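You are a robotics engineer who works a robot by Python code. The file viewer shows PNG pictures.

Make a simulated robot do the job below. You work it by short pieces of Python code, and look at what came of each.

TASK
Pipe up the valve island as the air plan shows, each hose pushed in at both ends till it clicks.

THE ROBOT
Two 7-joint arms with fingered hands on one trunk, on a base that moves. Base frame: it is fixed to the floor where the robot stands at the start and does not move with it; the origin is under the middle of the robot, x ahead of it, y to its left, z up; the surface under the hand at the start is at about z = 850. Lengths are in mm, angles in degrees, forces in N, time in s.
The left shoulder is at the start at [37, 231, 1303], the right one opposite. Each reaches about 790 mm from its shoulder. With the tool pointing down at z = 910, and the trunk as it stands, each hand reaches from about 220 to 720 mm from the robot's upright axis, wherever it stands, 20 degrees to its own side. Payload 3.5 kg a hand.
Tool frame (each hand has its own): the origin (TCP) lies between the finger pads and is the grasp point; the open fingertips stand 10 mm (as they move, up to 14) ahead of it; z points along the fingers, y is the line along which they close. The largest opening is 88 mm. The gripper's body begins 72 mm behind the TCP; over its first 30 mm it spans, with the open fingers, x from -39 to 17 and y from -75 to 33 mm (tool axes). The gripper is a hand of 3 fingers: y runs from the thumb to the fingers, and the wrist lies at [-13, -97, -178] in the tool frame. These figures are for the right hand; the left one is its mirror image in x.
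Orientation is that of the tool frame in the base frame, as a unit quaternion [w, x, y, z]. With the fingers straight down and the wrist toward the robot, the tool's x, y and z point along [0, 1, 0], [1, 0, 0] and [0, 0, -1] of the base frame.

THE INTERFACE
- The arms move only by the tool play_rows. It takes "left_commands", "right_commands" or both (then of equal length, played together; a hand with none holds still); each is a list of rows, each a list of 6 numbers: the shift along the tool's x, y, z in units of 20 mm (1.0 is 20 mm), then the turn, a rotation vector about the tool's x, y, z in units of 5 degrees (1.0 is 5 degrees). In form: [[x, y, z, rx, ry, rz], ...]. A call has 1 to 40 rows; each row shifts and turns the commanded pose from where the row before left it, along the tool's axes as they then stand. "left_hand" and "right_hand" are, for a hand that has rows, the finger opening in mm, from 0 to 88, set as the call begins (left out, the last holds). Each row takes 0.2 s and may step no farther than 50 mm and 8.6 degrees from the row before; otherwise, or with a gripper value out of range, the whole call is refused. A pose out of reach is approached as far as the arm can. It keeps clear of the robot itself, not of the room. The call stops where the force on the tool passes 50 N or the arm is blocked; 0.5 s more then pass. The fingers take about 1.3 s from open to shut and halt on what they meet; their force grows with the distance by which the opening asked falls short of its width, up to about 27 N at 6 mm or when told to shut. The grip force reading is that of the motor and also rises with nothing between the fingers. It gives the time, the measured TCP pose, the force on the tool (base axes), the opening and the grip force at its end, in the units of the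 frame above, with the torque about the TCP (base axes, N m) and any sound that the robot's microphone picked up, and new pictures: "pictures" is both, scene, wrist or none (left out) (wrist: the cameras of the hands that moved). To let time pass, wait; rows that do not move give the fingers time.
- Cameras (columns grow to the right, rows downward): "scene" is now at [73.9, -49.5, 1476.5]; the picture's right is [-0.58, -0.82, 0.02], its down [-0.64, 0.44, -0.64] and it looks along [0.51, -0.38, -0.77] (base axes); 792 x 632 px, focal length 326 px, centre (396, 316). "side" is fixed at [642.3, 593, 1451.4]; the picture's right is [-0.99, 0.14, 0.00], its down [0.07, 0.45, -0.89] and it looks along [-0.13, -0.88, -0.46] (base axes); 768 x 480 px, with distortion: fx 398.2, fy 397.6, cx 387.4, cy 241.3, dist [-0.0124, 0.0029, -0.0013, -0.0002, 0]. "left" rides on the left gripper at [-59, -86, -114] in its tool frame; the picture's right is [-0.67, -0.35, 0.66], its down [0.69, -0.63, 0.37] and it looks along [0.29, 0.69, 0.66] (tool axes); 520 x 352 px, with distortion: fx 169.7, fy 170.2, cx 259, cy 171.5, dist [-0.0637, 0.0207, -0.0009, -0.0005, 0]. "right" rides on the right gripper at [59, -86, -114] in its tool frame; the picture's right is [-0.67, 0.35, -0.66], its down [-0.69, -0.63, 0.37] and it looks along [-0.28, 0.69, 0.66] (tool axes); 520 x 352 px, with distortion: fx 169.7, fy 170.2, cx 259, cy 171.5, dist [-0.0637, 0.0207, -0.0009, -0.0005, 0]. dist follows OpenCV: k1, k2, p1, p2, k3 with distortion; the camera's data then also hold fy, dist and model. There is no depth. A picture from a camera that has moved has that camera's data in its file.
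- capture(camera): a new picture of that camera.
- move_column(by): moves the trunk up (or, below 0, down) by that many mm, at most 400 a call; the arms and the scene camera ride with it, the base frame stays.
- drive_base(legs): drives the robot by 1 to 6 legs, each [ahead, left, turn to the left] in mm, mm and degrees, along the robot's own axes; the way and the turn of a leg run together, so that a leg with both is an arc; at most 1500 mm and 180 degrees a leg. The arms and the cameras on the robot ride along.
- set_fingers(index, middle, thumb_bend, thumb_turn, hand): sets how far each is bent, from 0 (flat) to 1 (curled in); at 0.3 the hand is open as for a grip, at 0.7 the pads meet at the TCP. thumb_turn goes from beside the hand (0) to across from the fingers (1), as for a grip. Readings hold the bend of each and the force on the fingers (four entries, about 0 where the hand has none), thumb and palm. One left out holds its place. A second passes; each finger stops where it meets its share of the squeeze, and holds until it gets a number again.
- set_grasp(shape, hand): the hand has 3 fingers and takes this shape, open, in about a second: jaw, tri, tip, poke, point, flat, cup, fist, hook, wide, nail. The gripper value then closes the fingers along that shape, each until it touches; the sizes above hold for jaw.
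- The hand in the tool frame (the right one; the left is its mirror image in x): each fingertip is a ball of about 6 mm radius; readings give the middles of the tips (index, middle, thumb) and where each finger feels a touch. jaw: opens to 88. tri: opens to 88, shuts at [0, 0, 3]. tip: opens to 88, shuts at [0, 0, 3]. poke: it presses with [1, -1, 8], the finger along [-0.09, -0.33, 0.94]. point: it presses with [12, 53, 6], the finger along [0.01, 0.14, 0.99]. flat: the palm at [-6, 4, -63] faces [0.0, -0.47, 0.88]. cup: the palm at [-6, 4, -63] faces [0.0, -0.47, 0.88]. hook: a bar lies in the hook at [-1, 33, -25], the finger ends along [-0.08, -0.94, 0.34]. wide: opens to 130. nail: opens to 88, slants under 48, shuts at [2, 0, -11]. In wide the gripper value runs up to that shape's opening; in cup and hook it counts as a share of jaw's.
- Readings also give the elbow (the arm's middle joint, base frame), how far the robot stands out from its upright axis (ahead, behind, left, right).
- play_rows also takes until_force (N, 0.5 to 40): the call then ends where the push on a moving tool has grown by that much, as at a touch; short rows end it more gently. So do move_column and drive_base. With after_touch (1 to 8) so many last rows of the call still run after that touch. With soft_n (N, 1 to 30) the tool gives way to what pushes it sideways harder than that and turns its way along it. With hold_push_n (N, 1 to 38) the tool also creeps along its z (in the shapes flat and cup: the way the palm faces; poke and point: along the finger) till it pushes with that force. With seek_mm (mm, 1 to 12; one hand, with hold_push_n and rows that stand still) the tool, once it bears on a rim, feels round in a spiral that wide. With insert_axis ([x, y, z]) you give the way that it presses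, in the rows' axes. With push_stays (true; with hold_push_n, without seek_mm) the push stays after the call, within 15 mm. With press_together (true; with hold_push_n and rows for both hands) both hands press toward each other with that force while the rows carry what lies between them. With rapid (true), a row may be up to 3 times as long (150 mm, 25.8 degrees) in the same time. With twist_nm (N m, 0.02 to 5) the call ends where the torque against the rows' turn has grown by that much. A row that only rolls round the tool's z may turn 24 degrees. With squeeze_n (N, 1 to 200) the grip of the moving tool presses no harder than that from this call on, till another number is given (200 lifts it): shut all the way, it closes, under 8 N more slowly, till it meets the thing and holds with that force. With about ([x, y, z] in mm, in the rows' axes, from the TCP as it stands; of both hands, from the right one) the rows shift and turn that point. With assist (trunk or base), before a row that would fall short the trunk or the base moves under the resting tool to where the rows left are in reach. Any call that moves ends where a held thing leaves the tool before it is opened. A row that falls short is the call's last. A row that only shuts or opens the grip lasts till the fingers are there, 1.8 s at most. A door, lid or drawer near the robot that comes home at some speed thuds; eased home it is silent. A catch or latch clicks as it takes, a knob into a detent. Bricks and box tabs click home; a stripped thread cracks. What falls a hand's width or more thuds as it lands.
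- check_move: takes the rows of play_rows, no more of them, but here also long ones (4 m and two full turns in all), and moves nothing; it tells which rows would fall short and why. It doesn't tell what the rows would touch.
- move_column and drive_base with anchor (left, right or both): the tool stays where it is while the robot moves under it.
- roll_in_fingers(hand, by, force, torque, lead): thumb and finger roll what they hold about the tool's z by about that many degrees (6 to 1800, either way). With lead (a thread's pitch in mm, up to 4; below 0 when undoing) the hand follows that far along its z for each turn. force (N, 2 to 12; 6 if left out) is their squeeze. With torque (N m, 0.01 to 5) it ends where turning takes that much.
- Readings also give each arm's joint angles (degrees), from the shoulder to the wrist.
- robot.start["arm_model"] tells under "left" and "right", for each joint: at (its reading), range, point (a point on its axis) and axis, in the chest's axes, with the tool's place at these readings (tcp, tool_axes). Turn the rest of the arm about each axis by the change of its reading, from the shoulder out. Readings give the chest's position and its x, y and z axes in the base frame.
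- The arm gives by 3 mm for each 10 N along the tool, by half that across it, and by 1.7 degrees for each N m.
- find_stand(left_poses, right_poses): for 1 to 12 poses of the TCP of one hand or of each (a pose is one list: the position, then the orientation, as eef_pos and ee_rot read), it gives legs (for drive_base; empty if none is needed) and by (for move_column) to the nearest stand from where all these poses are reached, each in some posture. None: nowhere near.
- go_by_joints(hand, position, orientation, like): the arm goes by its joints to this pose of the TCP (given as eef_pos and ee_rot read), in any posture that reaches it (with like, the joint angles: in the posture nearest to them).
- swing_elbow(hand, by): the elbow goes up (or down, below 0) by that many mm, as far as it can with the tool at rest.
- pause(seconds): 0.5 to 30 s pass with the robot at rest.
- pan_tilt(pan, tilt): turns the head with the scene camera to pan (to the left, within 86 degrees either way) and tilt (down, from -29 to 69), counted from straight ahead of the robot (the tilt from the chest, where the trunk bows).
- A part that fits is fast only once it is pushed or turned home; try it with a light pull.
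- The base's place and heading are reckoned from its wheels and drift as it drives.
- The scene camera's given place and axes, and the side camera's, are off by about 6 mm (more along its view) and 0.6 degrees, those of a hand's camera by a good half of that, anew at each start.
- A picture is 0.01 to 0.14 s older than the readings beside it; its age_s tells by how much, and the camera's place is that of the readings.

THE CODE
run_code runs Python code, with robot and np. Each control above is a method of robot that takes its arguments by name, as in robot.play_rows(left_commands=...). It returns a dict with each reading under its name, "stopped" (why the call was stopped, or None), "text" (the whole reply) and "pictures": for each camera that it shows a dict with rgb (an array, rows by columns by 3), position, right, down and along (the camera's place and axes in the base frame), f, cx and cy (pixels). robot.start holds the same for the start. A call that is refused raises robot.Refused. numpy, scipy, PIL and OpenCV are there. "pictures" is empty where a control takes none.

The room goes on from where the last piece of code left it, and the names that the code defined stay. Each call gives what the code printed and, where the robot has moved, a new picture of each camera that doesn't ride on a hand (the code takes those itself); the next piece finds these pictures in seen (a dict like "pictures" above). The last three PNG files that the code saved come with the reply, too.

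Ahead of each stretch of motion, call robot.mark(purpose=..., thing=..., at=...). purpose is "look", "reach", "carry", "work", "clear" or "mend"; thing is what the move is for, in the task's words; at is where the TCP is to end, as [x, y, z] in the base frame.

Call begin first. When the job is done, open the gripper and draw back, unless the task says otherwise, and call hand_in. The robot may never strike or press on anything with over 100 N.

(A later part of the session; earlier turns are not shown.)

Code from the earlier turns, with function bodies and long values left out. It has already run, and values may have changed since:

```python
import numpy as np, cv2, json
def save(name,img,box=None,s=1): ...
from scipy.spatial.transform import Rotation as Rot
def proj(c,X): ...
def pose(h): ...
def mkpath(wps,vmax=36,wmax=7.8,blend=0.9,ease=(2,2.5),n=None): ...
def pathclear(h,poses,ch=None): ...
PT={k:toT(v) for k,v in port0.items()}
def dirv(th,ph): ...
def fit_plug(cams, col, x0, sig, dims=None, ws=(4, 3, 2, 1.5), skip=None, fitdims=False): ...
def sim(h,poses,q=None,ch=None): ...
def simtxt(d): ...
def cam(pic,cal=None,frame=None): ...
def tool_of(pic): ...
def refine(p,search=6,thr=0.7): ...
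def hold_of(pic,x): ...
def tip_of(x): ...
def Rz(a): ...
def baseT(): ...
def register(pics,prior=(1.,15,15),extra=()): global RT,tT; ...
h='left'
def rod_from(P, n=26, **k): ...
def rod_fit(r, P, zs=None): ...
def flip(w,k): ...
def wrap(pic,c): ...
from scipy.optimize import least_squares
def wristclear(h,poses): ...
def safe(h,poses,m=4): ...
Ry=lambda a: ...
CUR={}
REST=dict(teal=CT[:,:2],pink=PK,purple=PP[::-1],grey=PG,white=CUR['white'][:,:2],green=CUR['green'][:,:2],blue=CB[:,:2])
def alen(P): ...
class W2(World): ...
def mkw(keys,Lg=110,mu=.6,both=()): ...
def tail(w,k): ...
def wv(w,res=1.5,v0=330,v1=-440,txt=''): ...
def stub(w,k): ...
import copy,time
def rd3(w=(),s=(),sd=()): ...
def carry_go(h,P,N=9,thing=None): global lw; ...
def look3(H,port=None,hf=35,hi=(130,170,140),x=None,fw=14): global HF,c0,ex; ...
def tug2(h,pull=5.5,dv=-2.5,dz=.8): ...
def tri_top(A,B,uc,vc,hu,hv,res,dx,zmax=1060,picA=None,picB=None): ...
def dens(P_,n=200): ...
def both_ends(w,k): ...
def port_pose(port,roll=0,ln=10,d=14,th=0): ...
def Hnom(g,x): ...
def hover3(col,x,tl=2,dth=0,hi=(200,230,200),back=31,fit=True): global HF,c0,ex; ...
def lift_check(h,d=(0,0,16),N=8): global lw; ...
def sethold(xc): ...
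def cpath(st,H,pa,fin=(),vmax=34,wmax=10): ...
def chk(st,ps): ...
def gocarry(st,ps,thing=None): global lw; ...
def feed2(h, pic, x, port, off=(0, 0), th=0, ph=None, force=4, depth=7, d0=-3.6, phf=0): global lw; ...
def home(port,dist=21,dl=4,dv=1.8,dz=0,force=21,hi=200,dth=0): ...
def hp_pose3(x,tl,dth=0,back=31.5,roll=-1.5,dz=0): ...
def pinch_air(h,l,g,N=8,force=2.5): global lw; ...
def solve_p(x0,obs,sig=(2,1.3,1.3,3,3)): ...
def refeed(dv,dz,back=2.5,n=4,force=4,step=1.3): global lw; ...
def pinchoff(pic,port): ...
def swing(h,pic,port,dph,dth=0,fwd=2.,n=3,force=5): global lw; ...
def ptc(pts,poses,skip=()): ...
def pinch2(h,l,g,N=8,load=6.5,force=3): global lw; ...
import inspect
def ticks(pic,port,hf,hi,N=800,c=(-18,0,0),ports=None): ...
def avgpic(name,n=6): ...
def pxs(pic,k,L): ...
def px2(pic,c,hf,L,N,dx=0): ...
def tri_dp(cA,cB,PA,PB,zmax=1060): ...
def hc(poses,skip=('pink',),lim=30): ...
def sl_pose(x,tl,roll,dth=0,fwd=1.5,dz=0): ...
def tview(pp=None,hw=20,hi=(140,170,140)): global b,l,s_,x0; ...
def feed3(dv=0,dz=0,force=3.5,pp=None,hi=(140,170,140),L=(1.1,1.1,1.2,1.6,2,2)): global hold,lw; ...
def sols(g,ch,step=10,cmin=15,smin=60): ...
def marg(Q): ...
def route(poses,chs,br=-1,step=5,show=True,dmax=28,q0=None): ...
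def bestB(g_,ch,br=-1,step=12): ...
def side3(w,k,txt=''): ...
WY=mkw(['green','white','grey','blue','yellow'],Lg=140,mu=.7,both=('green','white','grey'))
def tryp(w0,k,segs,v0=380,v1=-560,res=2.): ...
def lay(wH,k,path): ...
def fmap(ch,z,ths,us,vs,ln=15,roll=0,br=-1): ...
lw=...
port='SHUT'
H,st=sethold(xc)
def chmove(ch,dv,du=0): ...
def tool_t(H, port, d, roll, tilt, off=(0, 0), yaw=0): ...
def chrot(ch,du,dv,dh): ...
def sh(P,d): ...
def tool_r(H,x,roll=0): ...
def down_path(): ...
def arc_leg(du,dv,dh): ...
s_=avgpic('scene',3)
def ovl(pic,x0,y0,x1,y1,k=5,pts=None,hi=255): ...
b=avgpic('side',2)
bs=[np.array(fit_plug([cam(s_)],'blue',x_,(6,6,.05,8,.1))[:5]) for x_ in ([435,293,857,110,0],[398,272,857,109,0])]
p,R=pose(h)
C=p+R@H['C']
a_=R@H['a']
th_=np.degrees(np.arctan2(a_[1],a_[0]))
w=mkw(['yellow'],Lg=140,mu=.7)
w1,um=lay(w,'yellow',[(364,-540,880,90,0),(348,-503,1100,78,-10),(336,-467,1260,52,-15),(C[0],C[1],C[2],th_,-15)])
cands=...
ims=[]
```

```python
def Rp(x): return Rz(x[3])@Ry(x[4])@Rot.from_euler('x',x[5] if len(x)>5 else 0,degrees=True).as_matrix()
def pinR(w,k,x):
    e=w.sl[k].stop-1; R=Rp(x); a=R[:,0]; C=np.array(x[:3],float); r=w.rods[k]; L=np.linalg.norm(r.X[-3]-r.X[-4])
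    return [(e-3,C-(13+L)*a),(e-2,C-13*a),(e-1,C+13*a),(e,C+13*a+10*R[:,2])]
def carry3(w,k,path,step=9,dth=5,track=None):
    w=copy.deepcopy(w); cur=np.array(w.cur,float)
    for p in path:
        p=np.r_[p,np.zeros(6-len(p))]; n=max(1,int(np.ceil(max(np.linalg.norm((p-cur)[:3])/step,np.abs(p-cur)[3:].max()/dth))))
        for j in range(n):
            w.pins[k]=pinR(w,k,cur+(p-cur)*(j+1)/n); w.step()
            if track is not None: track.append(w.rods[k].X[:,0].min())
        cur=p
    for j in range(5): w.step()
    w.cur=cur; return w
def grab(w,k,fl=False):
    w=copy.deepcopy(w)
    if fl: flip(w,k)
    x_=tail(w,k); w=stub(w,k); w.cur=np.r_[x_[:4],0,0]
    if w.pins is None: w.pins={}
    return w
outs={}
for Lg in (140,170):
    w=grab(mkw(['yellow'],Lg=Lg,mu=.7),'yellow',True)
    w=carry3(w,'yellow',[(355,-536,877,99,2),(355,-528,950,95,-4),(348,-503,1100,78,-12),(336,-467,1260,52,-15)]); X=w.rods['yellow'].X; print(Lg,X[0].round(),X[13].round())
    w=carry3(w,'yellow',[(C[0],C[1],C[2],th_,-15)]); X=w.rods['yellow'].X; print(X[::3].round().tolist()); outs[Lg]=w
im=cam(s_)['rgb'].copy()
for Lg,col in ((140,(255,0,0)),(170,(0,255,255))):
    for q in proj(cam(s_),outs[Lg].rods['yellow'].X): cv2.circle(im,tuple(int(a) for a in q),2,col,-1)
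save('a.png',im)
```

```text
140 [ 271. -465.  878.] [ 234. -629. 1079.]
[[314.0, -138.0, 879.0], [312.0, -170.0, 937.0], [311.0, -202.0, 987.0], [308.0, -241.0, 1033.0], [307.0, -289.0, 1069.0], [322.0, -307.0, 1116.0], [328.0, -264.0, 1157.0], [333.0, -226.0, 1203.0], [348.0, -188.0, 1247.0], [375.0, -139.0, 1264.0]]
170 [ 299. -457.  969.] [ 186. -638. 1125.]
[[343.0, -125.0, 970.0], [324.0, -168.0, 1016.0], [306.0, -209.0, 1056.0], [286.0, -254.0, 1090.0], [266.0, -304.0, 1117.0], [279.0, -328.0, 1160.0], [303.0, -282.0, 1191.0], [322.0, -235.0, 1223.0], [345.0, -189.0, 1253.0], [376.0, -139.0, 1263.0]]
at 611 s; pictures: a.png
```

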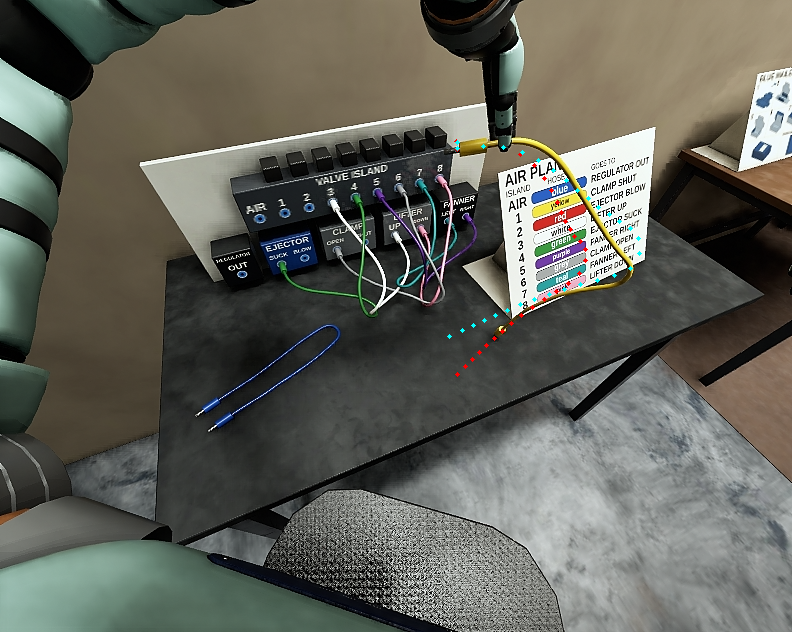

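```python
res_={}
for Lg in (128,):
    w=grab(mkw(['yellow'],Lg=Lg,mu=.7),'yellow',True)
    w=carry3(w,'yellow',[(355,-536,877,99,2),(355,-528,950,95,-4),(348,-503,1100,78,-12),(336,-467,1255,52,-25)]); X=w.rods['yellow'].X; print(Lg,X[0].round(),X[13].round())
    w=carry3(w,'yellow',[(C[0],C[1],C[2]-5,th_,-25)]); X=w.rods['yellow'].X; print(X[::3].round().tolist()); w1=w
def merge(Wbase,w1,k):
    wf=grab(Wbase,k); wf.rods[k]=copy.deepcopy(w1.rods[k]); wf.cur=w1.cur.copy(); return wf
def try3(wf,k,segs,v0=380,v1=-560,res=2.):
    row=[]; tr=[]
    for sg in segs: wf=carry3(wf,k,sg,track=tr); row.append(wv(wf,res=res,v0=v0,v1=v1,txt=str(sg[-1])))
    X=wf.rods[k].X; a=X[0]-X[1]; print('free end',((X[0]+X[1])/2).round(),round(np.degrees(np.arctan2(a[1],a[0]))),'umin',round(min(tr))); return wf,np.hstack(row)
ims=[]
for nm,pth in cands.items():
    w2,im=try3(merge(WY,w1,'yellow'),'yellow',[[pth[0]],[pth[1]],[(585,112,1060,4,9,-8),(635,72,985,3,8,-22)],[(660,-20,928,0,5,-28),(693,-91,903,0,0,-28)]]); ims.append(im)
save('a.png',np.vstack(ims))
```

```text
128 [ 286. -477.  858.] [ 245. -622. 1072.]
[[239.0, -249.0, 858.0], [267.0, -249.0, 918.0], [293.0, -254.0, 972.0], [325.0, -266.0, 1021.0], [365.0, -288.0, 1060.0], [385.0, -288.0, 1110.0], [360.0, -257.0, 1154.0], [347.0, -227.0, 1204.0], [352.0, -189.0, 1250.0], [375.0, -138.0, 1261.0]]
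free end [ 370. -112.  859.] -148 umin 234
free end [ 377. -131.  858.] -139 umin 236
free end [ 362. -103.  859.] -154 umin 233
at 611 s; pictures: a.png
```

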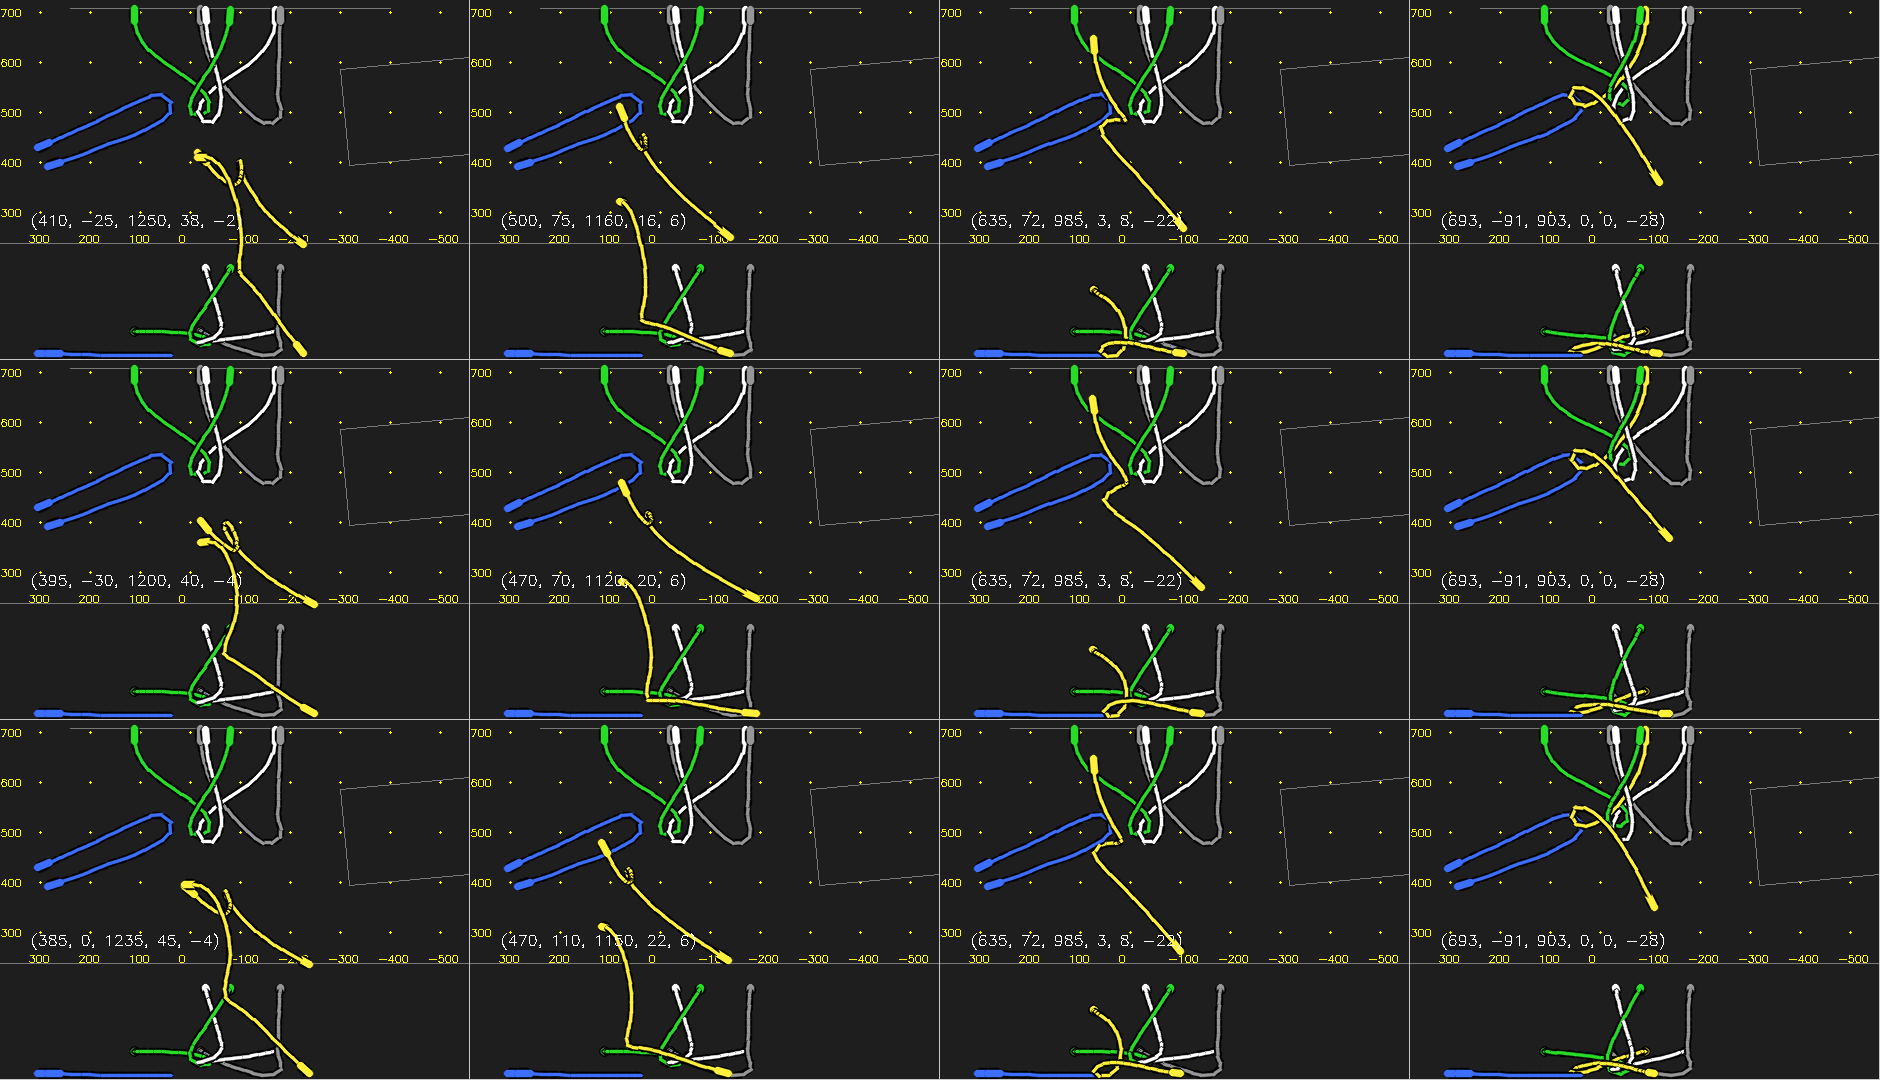

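```python
l=wrap(robot.capture(camera='left')['pictures']['left'],'left'); rr=wrap(robot.capture(camera='right')['pictures']['right'],'right')
save('a.png',np.hstack([cv2.resize(cam(p_)['rgb'],None,fx=1.75,fy=1.75,interpolation=cv2.INTER_CUBIC) for p_ in (l,rr)]))
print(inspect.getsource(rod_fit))
```

```text
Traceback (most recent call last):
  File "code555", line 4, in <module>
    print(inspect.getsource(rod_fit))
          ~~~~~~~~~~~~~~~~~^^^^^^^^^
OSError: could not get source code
at 611 s; pictures: a.png
```

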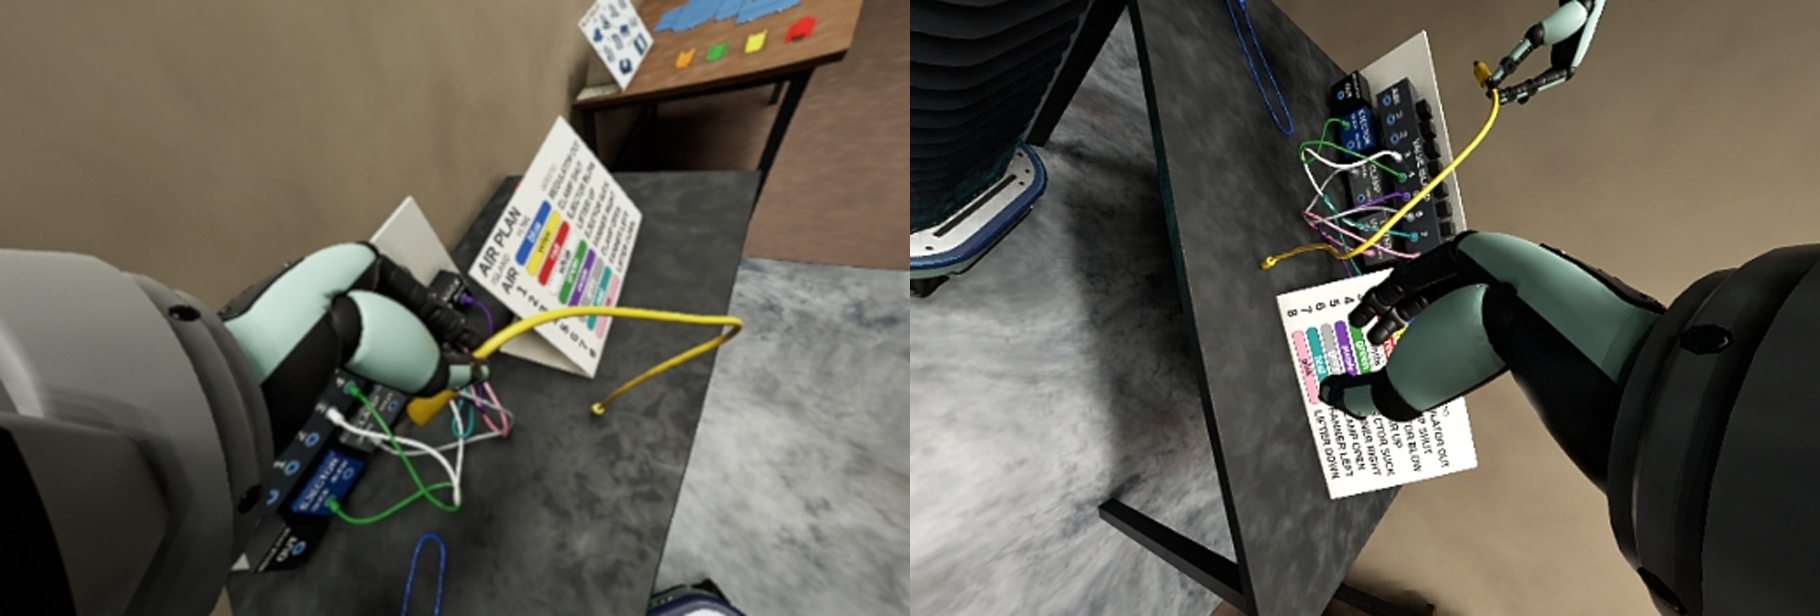

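```python
PR=[((a-910+.5)/1.75-.5,(c+.5)/1.75-.5) for a,c in [(1490,80),(1497,95),(1492,120),(1470,150),(1430,185),(1395,218),(1365,248),(1345,256),(1325,247),(1300,249),(1268,263)]]
YH=tri_dp(cam(s_),cam(rr),[(510,141),(530,143),(555,157),(575,185),(595,215),(617,242),(631,262),(627,277),(605,283),(570,289),(530,308),(501,331)],PR,zmax=1300); print(YH.round().tolist(),alen(YH))
back=C-13*a_; P=np.vstack([back,YH])[::-1]; print(alen(P))
CURy=CUR['yellow']; CUR['yellow']=P
RESTy=REST['yellow']; REST['yellow']=np.array(RESTy)[::-1]
w=mkw(['yellow'],Lg=138,mu=.7)
CUR['yellow']=CURy; REST['yellow']=RESTy
```

```text
[[364.0, -161.0, 1270.0], [366.0, -190.0, 1262.0], [346.0, -210.0, 1253.0], [327.0, -234.0, 1226.0], [303.0, -258.0, 1197.0], [276.0, -280.0, 1172.0], [259.0, -303.0, 1147.0], [255.0, -312.0, 1121.0], [271.0, -306.0, 1097.0], [300.0, -289.0, 1063.0], [332.0, -269.0, 991.0], [365.0, -264.0, 883.0]] 530.3252269987336
556.9408451788732
at 611 s; pictures: none, as the robot has not moved
```

```python
def hung(k,P,cur,rest,Lg=138):
    R_=np.array(rest,float); r_=rod_fit(rod_from(R_,Lg=Lg,mu=.7),P); w=W2({k:r_},{}); w.pins={}; w=stub(w,k); w.pins={}; w.cur=np.array(cur,float); return w
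YH2=np.vstack([C-13*a_,YH[0]+[0,0,2],YH[1]+[-10,3,6],YH[2:],YH[-1]+[4,0,-12]])[::-1]; YH2=YH2[[0]+list(range(2,len(YH2)))]
YH2[0]=YH[-1]+[-3,0,14]; print(alen(YH2))
for nm,rest in (('rev',np.array(RESTy)[::-1]),):
    w=hung('yellow',YH2,[C[0],C[1],C[2],th_,-16,0],rest); print(w.rods['yellow'].X[::3].round().tolist())
    w=carry3(w,'yellow',[w.cur]); w=carry3(w,'yellow',[w.cur]); print(w.rods['yellow'].X[::3].round().tolist())
w1=w; ims=[]
cands['j']=[(340,-80,1190,50,-8),(410,40,1140,30,0)]
for nm in ('g','i','j'):
    pth=cands[nm]; w2,im=try3(merge(WY,w1,'yellow'),'yellow',[[pth[0]],[pth[1]],[(585,112,1060,4,9,-8),(635,72,985,3,8,-22)],[(660,-20,928,0,5,-28),(693,-91,903,0,0,-28)]]); ims.append(im)
save('a.png',np.vstack(ims))
```

```text
536.8166762195114
[[370.0, -265.0, 873.0], [349.0, -264.0, 935.0], [332.0, -270.0, 992.0], [309.0, -283.0, 1046.0], [275.0, -304.0, 1090.0], [263.0, -300.0, 1142.0], [294.0, -266.0, 1179.0], [328.0, -235.0, 1217.0], [354.0, -196.0, 1254.0], [375.0, -142.0, 1254.0]]
[[319.0, -147.0, 873.0], [317.0, -176.0, 932.0], [314.0, -206.0, 984.0], [312.0, -243.0, 1031.0], [310.0, -290.0, 1068.0], [325.0, -307.0, 1116.0], [330.0, -264.0, 1158.0], [334.0, -226.0, 1204.0], [348.0, -188.0, 1248.0], [375.0, -139.0, 1264.0]]
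free end [341. -59. 858.] -151 umin 230
free end [347. -65. 858.] -149 umin 201
free end [371. -92. 858.] -138 umin 156
at 611 s; pictures: a.png
```

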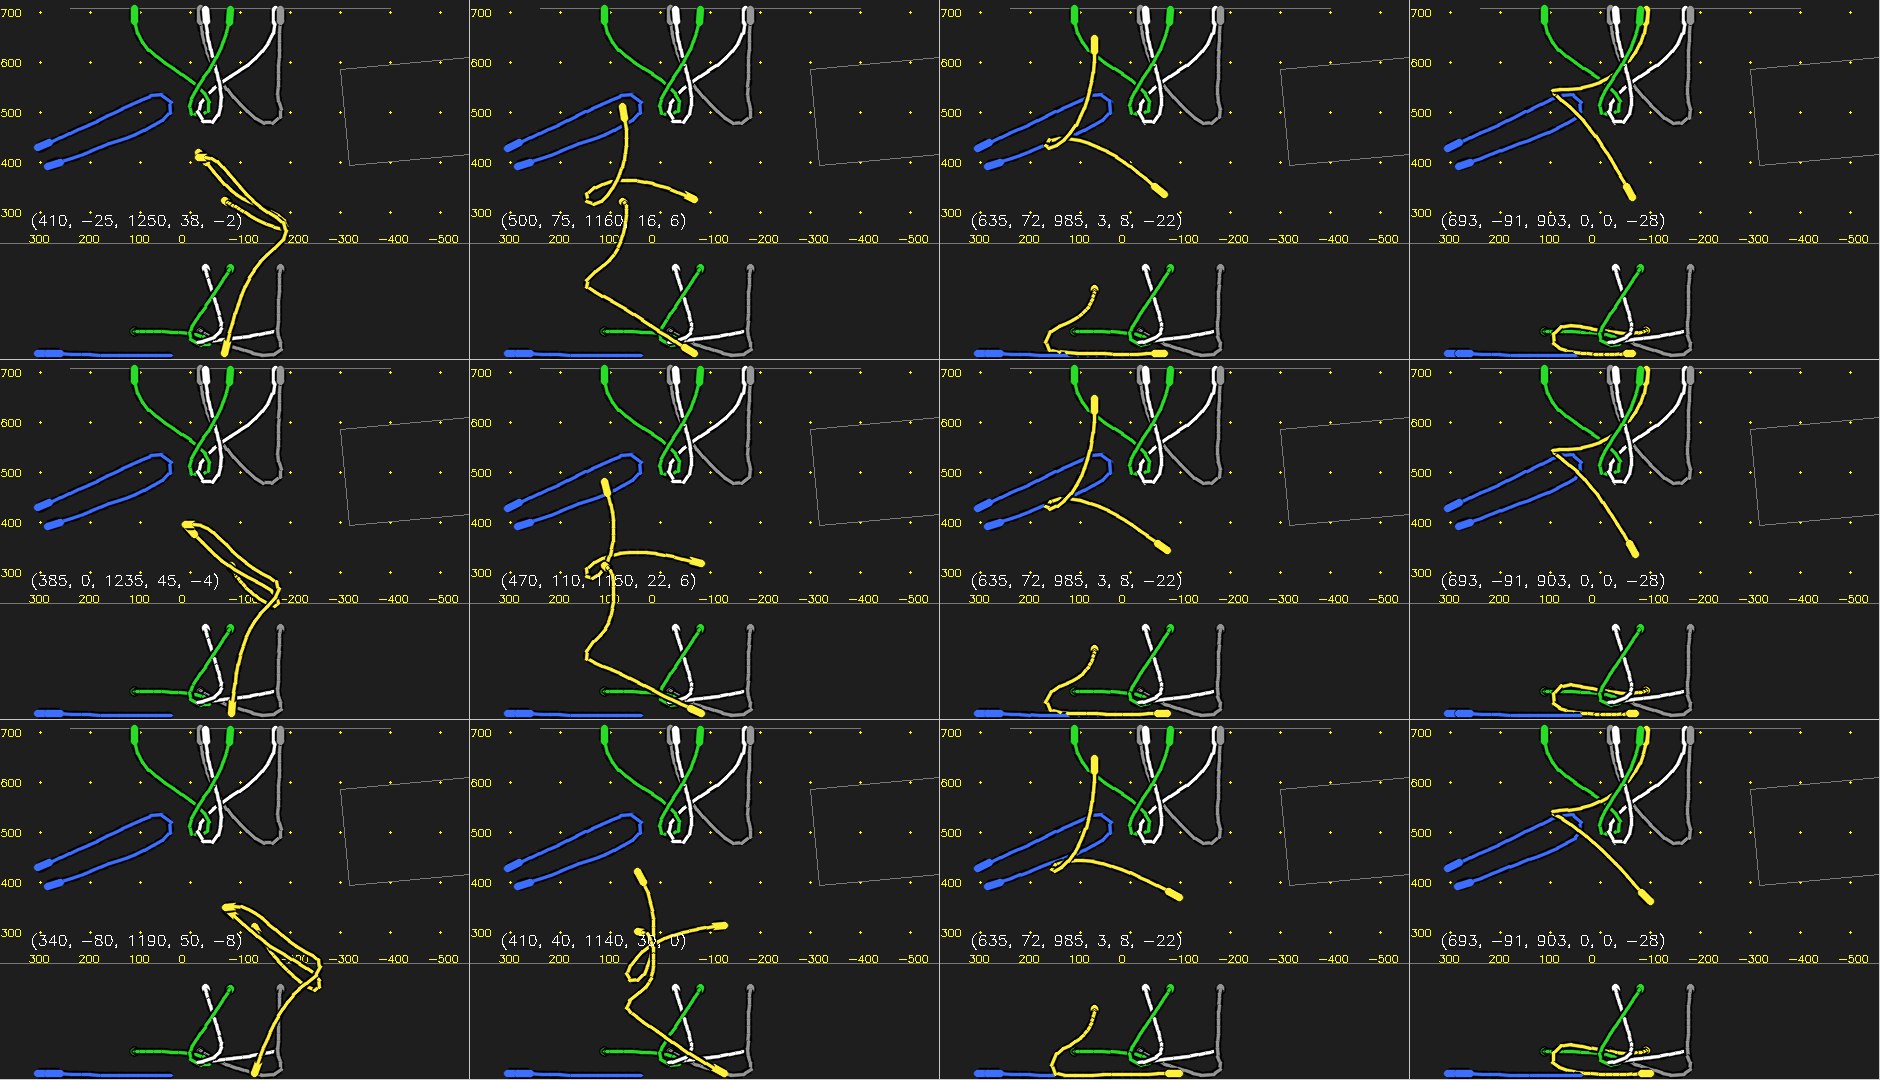

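```python
st=pose(h); gpre=tool_t(H,'SHUT',-12,-28,7); gfin=[tool_t(H,'SHUT',4,-28,8),(tool_t(H,'SHUT',20,-28,0)[0],tool_t(H,'SHUT',20,-28,13)[1])]
wA=[tool_r(H,(392,-10,1238,42,-4)),tool_r(H,(478,100,1150,20,5)),tool_r(H,(580,118,1058,5,9),-8),tool_r(H,(632,76,988,3,8),-22)]
wB=[sh(tool_t(H,'SHUT',-20,-28,8),(0,72,28)),sh(tool_t(H,'SHUT',-15,-28,7),(0,25,12)),gpre]
pA=mkpath([st]+wA,vmax=30,wmax=7,ease=(2.5,2.5)); pB=mkpath([pA[-1]]+wB,vmax=20,wmax=5)
print(len(pA),simtxt(sim(h,pA+pB+gfin)),hc(pA)); tx=chk(st,pA+pB+gfin); print(tx)
if safe(h,pA) and 'every row' in tx:
    gocarry(st,pA,'yellow hose to CLAMP SHUT')
    l=lw; refine(l); s_=avgpic('scene',1); b=avgpic('side',1); x0=look3(H,None,40,(220,255,230),fw=0)
```

```text
20 err 0.000 arm 39(row 33) hand 10 self 126 limit 10 q4min 42 q6min 38 dq 13 end [51, 36, -38, 45, 131, -45, -77] {}
every row is in reach
left fingertips at the last pose, as now bent (base frame): [[565.0, -364.0, 905.0], [578.0, -367.0, 907.0], [577.0, -353.0, 900.0]]
  clear (75, 'island', 2) wrist 86.4 
left T [598.9  67.1 986.9] q [ 33.  75. -38.  94. 133. -40. -55.] elbow [ 423.  452. 1171.] F [ 0.3  0.9 -0.4] w 0.1 gf 7.8 t 616.1
   {"left joints allow a turn about the tool's z of": [210.0, -20.0]}
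  F [0.0, 0.0, 0.0] tips [[-4.5, 5.2, 3.4], [8.7, 3.2, 3.8], [-0.2, -10.0, 2.9]] touch-tip [None, None, None]
  gap 14.3 None
nominal [632.   73.8 987.8   3.    8.1] tip
at 616 s; pictures: scene, side, a.png
```

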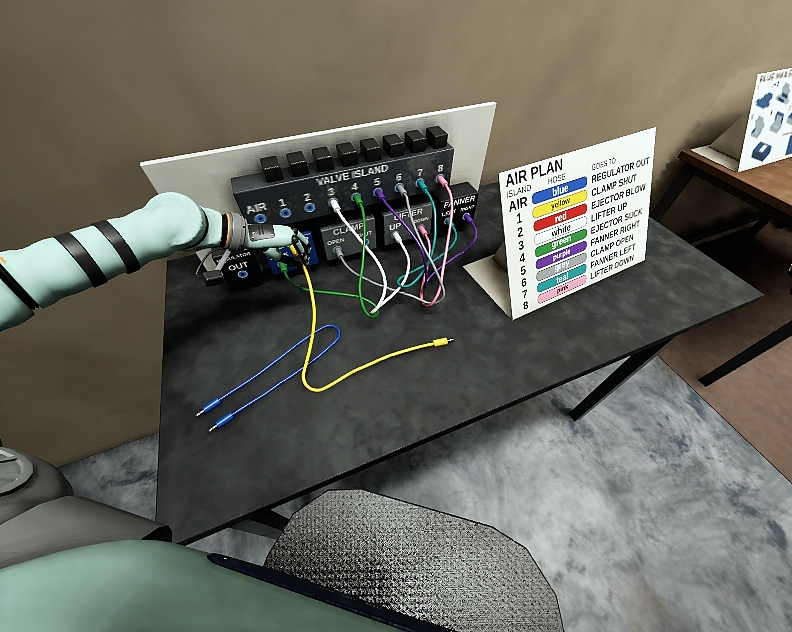

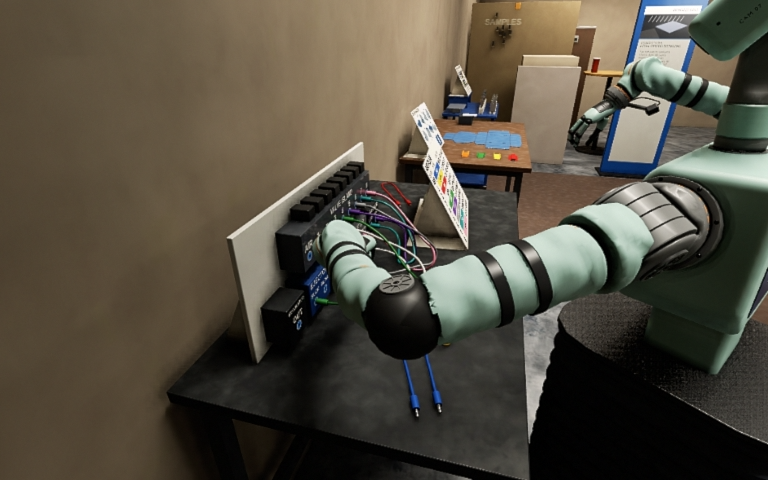

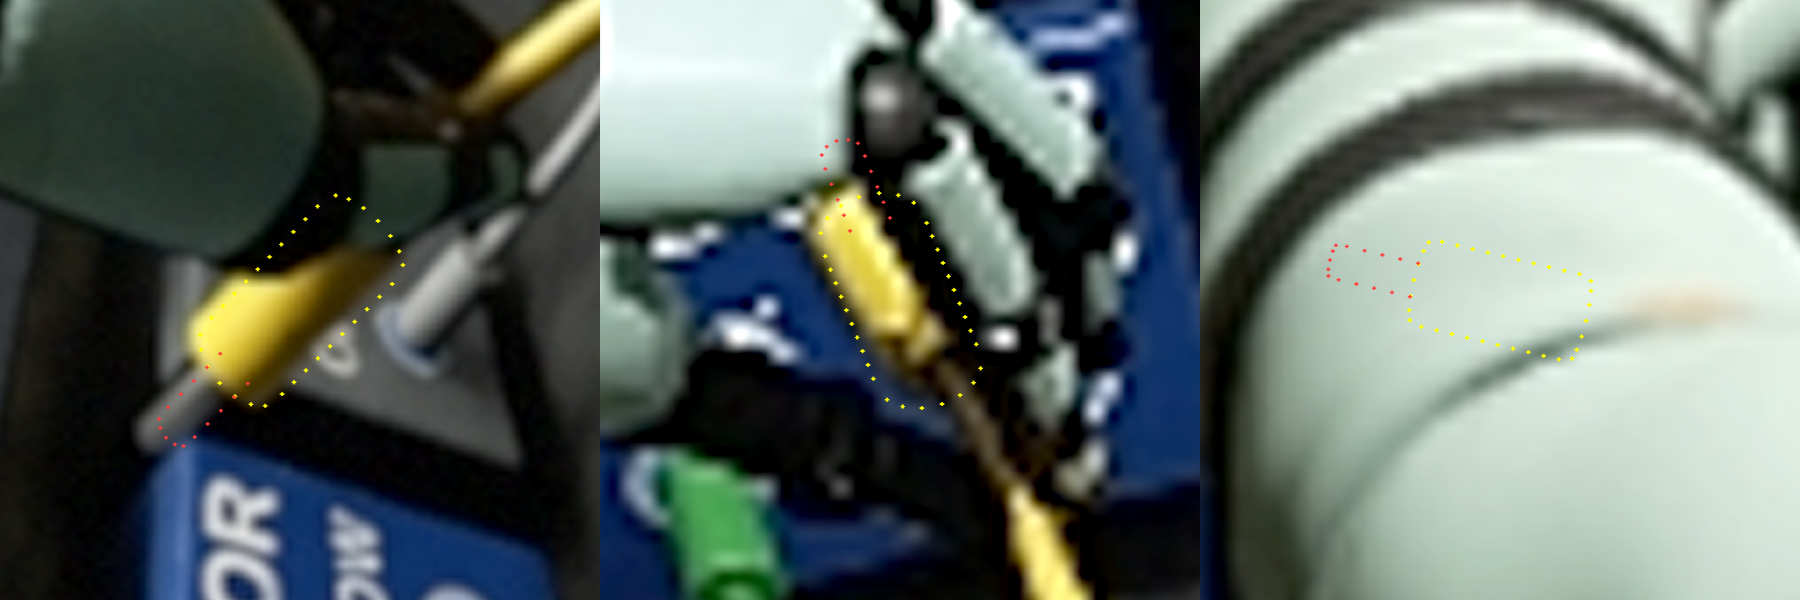

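```python
xc=solve_p(x0,rd3(w=[('pt',153,436,28,.8),('ln',190,400,.5),('ln',300,305,.7)],s=[('ln',850,197,1.),('pt',922,340,-13,1.3),('ln',975,425,1.)]),sig=(2,2,2,5,5))
H2=hold_of(l,xc); print(H2,np.degrees(np.arcsin(H2['a'][2])),np.degrees(np.arcsin(H['a'][2])))
look3(H,None,40,(220,255,230),x=xc,fw=0)
```

```text
x [634.4  73.5 988.7   6.5  11.4] d [ 2.4 -0.3  0.8  3.5  3.4] res [-0.2  0.7  0.5 -1.6 -0.6  1.1  1.6  1.2] tip [-46.4 167.6  91.4]
{'C': array([35. , -8.7,  1.7]), 'a': array([ 1. , -0.1, -0.1])} -5.2400794268467035 -0.8343347324179046
nominal [632.   73.8 987.8   3.    8.1] tip
at 616 s; pictures: a.png
```

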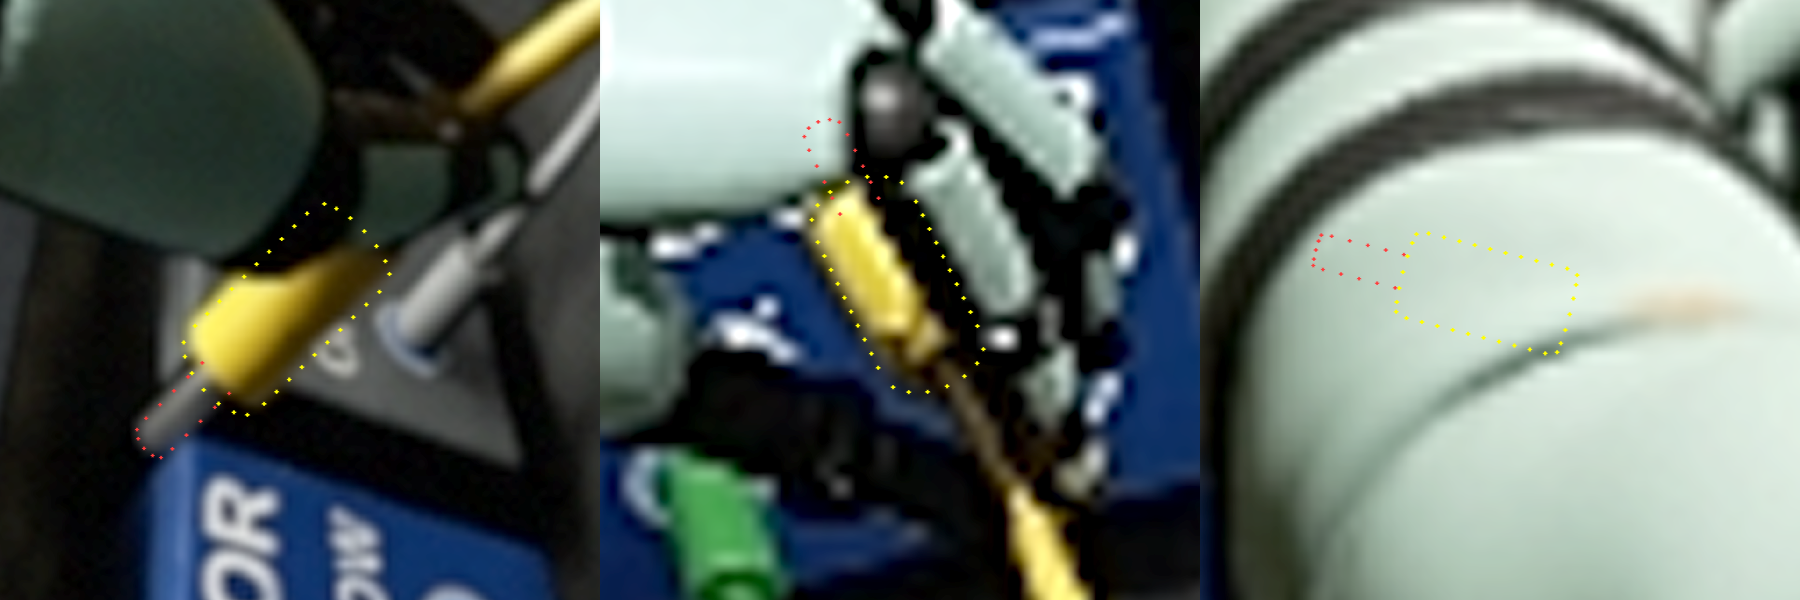

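```python
xc2=xc.copy(); xc2[:3]-=.9*dirv(xc[3],xc[4]); xc2[3]-=.7
Hn=hold_of(l,xc2); a=Hn['a']; ez=np.array([0,0,-1.])-a*(-a[2]); ez/=np.linalg.norm(ez); Hn['R']=np.array([a,np.cross(ez,a),ez]); H=Hn; print(H['C'].round(1),a.round(3),np.linalg.det(H['R']))
for d,tilt in ((-3,8),(0,9),(4,9),(4,10),(4,12)):
    g_=tool_t(H,'SHUT',d,-28,tilt); a_=g_[1]@H['a']; print(d,tilt,g_[0].round(),pathclear(h,[g_])[0],round(wristclear(h,[g_])),hc([g_]),'axis',np.degrees([np.arctan2(a_[1],a_[0]),np.arcsin(a_[2])]).round(1))
st=tool_of(l); gpre=tool_t(H,'SHUT',-11,-28,10); gfin=[tool_t(H,'SHUT',4,-28,10),(tool_t(H,'SHUT',20,-28,0)[0],tool_t(H,'SHUT',20,-28,17)[1])]
wB=[sh(tool_t(H,'SHUT',-22,-28,11),(0,75,34)),sh(tool_t(H,'SHUT',-16,-28,10),(0,28,16)),gpre]
pB=mkpath([st]+wB,vmax=20,wmax=5,ease=(2,2.5)); print(len(pB),simtxt(sim(h,pB+gfin)),safe(h,pB+gfin)); print(chk(st,pB+gfin))
for p_ in pB: print(p_[0].round(),(p_[0]+p_[1]@(H['C']+28*H['a'])).round(),hc([p_],lim=20))
```

```text
[34.1 -8.6  1.8] [ 1.  -0.1 -0.1] 1.0000000000000002
-3 8 [642. -97. 902.] (4, 'island', 0) 3 {'grey': (18, 7), 'white': (21, 2)} axis [3.8 7. ]
0 9 [645. -98. 901.] (4, 'island', 0) 3 {'grey': (17, 7), 'white': (21, 2), 'green': (29, 9)} axis [4.3 7.9]
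4 9 [649. -98. 901.] (0, 'island', 0) -1 {'grey': (17, 7), 'white': (21, 2), 'green': (29, 9)} axis [4.3 7.9]
4 10 [650. -98. 900.] (3, 'island', 0) 2 {'grey': (16, 7), 'white': (21, 2), 'green': (27, 9)} axis [4.8 8.8]
4 12 [650. -99. 898.] (9, 'island', 0) 8 {'grey': (15, 7), 'white': (22, 2), 'green': (23, 9)} axis [ 5.8 10.5]
  clear (3, 'island', 0) wrist 1.9 NOT CLEAR
12 err 0.000 arm 33(row 12) hand 3 self 200 limit 26 q4min 38 q6min 40 dq 9 end [51, 37, -39, 46, 132, -45, -78] False
every row is in reach
left fingertips at the last pose, as now bent (base frame): [[565.0, -359.0, 907.0], [578.0, -363.0, 909.0], [576.0, -349.0, 902.0]]
[600.  63. 985.] [662.  72. 991.] {}
[603.  51. 978.] [665.  60. 984.] {}
[608.  35. 968.] [670.  43. 974.] {}
[612.  19. 958.] [674.  27. 963.] {}
[617.   2. 948.] [679.  10. 953.] {}
[621. -14. 939.] [683.  -7. 943.] {'white': (17, 5)}
[624. -32. 931.] [687. -24. 935.] {'grey': (18, 13), 'white': (9, 5), 'green': (18, 5)}
[627. -49. 923.] [689. -42. 927.] {'grey': (8, 13), 'white': (9, 5), 'green': (11, 5)}
[629. -67. 916.] [692. -60. 919.] {'grey': (10, 16), 'white': (18, 5), 'green': (15, 5)}
[632. -85. 907.] [695. -77. 910.] {'grey': (12, 8)}
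[634. -95. 902.] [696. -88. 905.] {'grey': (14, 8)}
[635. -98. 900.] [697. -91. 903.] {'grey': (15, 8)}
at 616 s; pictures: scene, side
```

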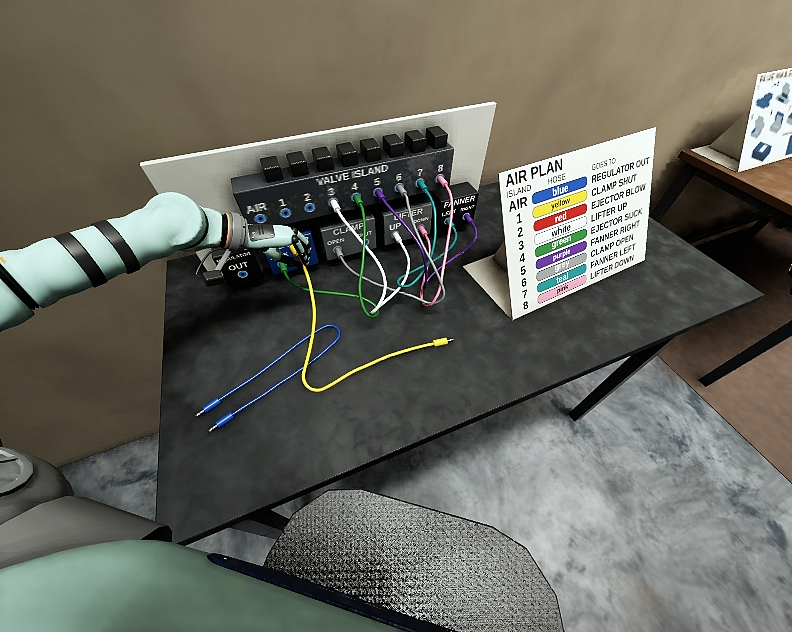

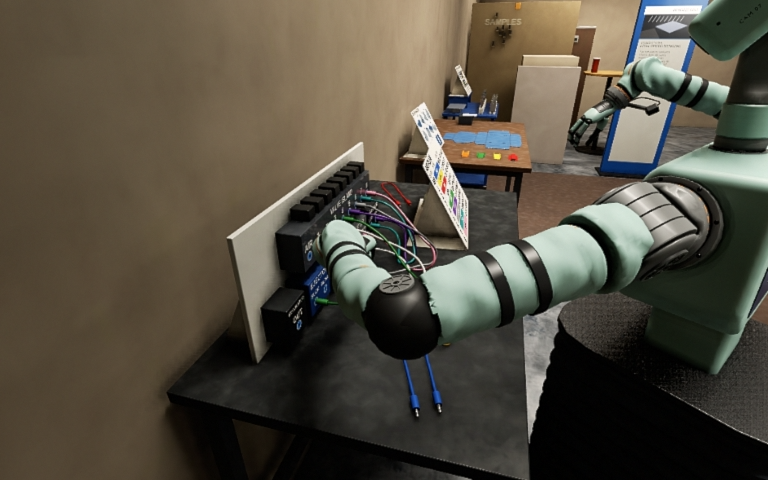

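```python
gpre=tool_t(H,'SHUT',-11,-28,11)
wB=[sh(tool_t(H,'SHUT',-22,-28,11),(0,75,34)),sh(tool_t(H,'SHUT',-16,-28,11),(0,28,16)),gpre]
pB=mkpath([st]+wB,vmax=20,wmax=5,ease=(2,2.5))
if safe(h,pB):
    gocarry(st,pB,'yellow hose to CLAMP SHUT')
    l=lw; refine(l); s_=avgpic('scene',2); b=avgpic('side',2); print(list(l['obs'])); x0=look3(H,port,hf=32,hi=(110,170,140))
```

```text
clear (21, 'island', 0) wrist 20.0 
left T [635.1 -97.2 898.9] q [ 49.  37. -38.  49. 132. -49. -73.] elbow [ 433.  262. 1081.] F [-0.3  0.9 -0.1] w 0.1 gf 8.4 t 619.4
   {"left joints allow a turn about the tool's z of": [20.0, -30.0]}
  F [0.0, 0.0, 0.1] tips [[-4.5, 5.2, 3.4], [9.8, 4.5, 4.6], [-0.2, -11.5, 2.8]] touch-tip [None, None, None]
  gap 16.4 None
['SHUT']
nominal [669.6 -92.8 898.6   5.2   9.4] tip [-10.9   0.7   0.3]
at 619 s; pictures: scene, side, a.png
```

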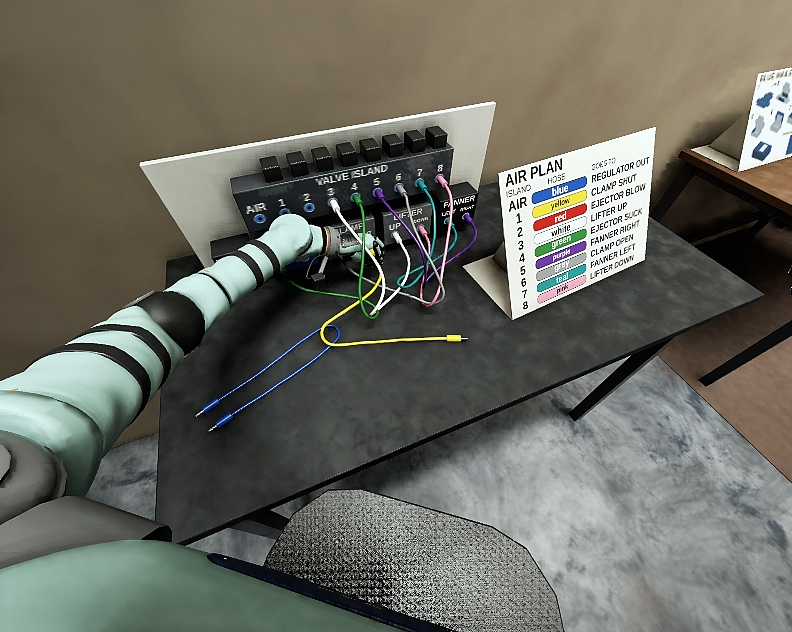

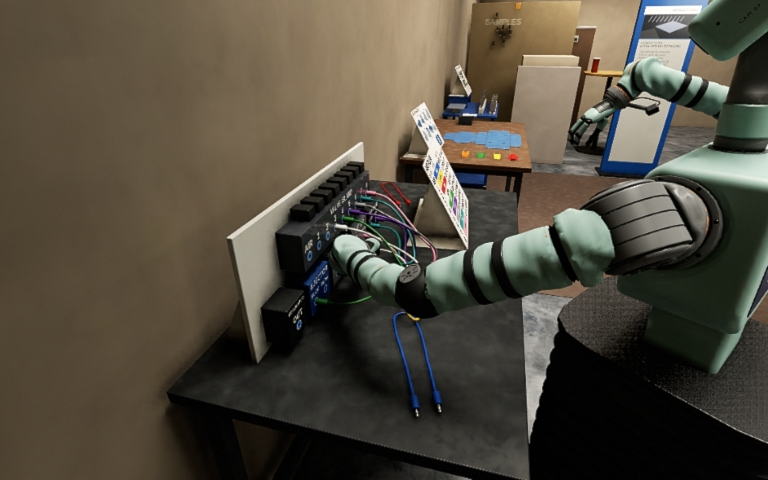

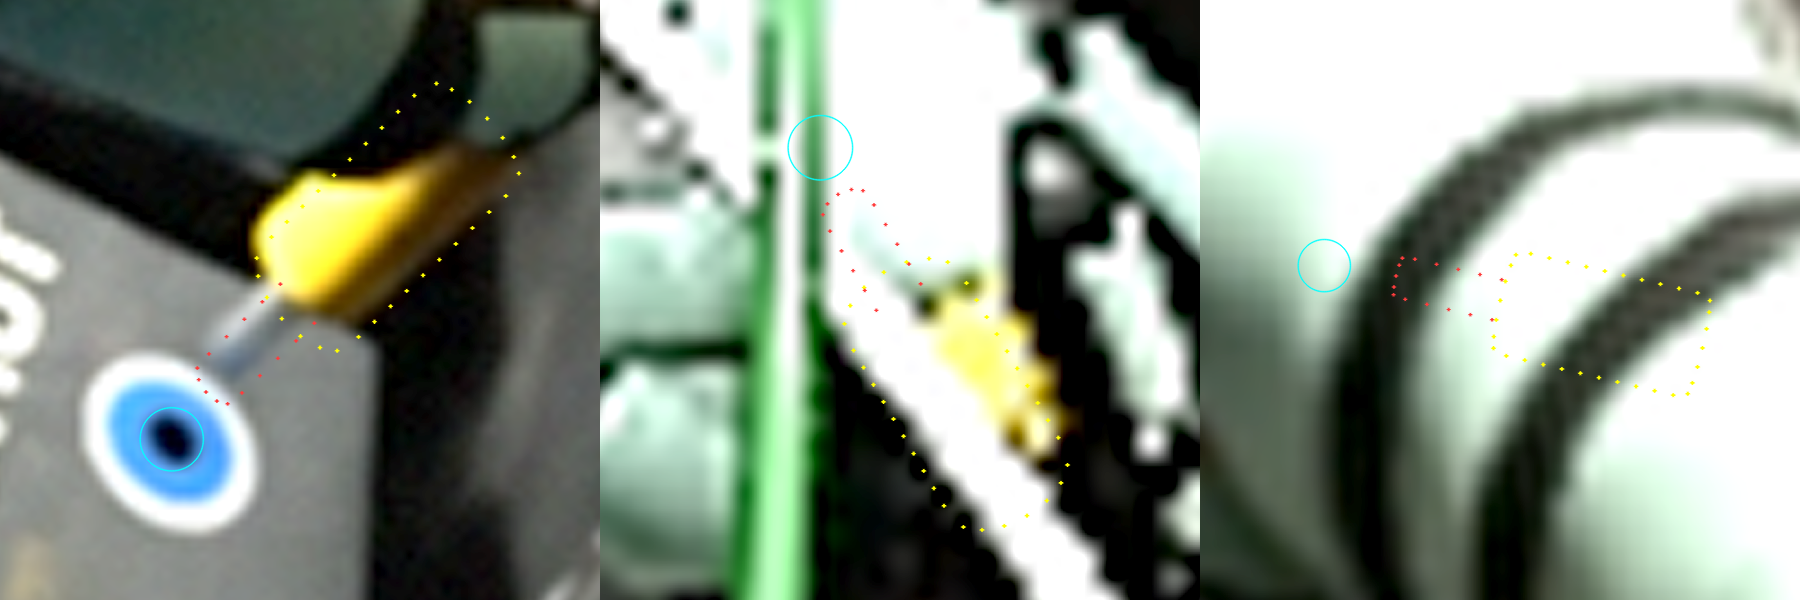

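```python
def solve_piv(pic,H,obs,piv=27,sig=(8,8,.7,.5,.5)):
    p,R=tool_of(pic); a0=H['a']; P0=H['C']-piv*a0; e1=np.cross([0,0,1.],a0); e1/=np.linalg.norm(e1); e2=np.cross(a0,e1)
    def mk(z):
        a=a0+np.radians(z[0])*e1+np.radians(z[1])*e2; a/=np.linalg.norm(a); return P0+z[3]*e1+z[4]*e2+(piv+z[2])*a,a
    def res(z):
        C_,a=mk(z); Cw=p+R@C_; aw=R@a; r=list(z/np.array(sig))
        for o in obs:
            c=o[1]; k=np.linalg.norm(Cw-c['position'])/c['f']
            if o[0]=='pt': r+=list((proj(c,Cw+o[2]*aw)[0]-o[3])*k/o[4])
            else: A,B=proj(c,np.array([Cw,Cw+10*aw])); t=(B-A)/np.linalg.norm(B-A); r.append((t[0]*(o[2][1]-A[1])-t[1]*(o[2][0]-A[0]))*k/o[3])
        return np.array(r)
    s=least_squares(res,np.zeros(5)); C_,a=mk(s.x); aw=R@a; x=np.r_[p+R@C_,np.degrees(np.arctan2(aw[1],aw[0])),np.degrees(np.arcsin(aw[2]))]
    Cv=np.linalg.inv(s.jac.T@s.jac); print('z',s.x.round(1),'sd',np.sqrt(np.diag(Cv)).round(1),'res',s.fun[5:].round(1),'x',x.round(1),'tip',(tip_of(x)-PT[port]).round(1)); return x
def mkH(pic,x):
    Hn=hold_of(pic,x); a=Hn['a']; ez=np.array([0,0,-1.])+a*a[2]; ez/=np.linalg.norm(ez); Hn['R']=np.array([a,np.cross(ez,a),ez]); print('hold',Hn['C'].round(1),a.round(3)); return Hn
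x=solve_piv(l,H,rd3(w=[('pt',215,365,28,.8),('ln',238,340,.4),('pt',288,276,13,.8),('ln',410,190,.7)],s=[('ln',937,300,1.2),('ln',1003,440,1.2)]))
look3(H,port,hf=32,hi=(150,255,255),x=x)
save('b.png',np.hstack([ticks(l,port,24,130,N=700,c=(-14,0,0)),ticks(s_,port,45,255,N=700,c=(-35,0,0))]))
```

```text
z [3.  1.  0.5 0.1 0. ] sd [1.  1.2 0.6 0.5 0.5] res [-0.4 -0.5 -0.3  1.9  0.7 -0.9  1.   0.6] x [670.1 -94.3 898.9   2.   10. ] tip [-10.3  -2.3   0.9]
nominal [669.6 -92.8 898.6   5.2   9.4] tip [-10.9   0.7   0.3]
at 619 s; pictures: a.png, b.png
```

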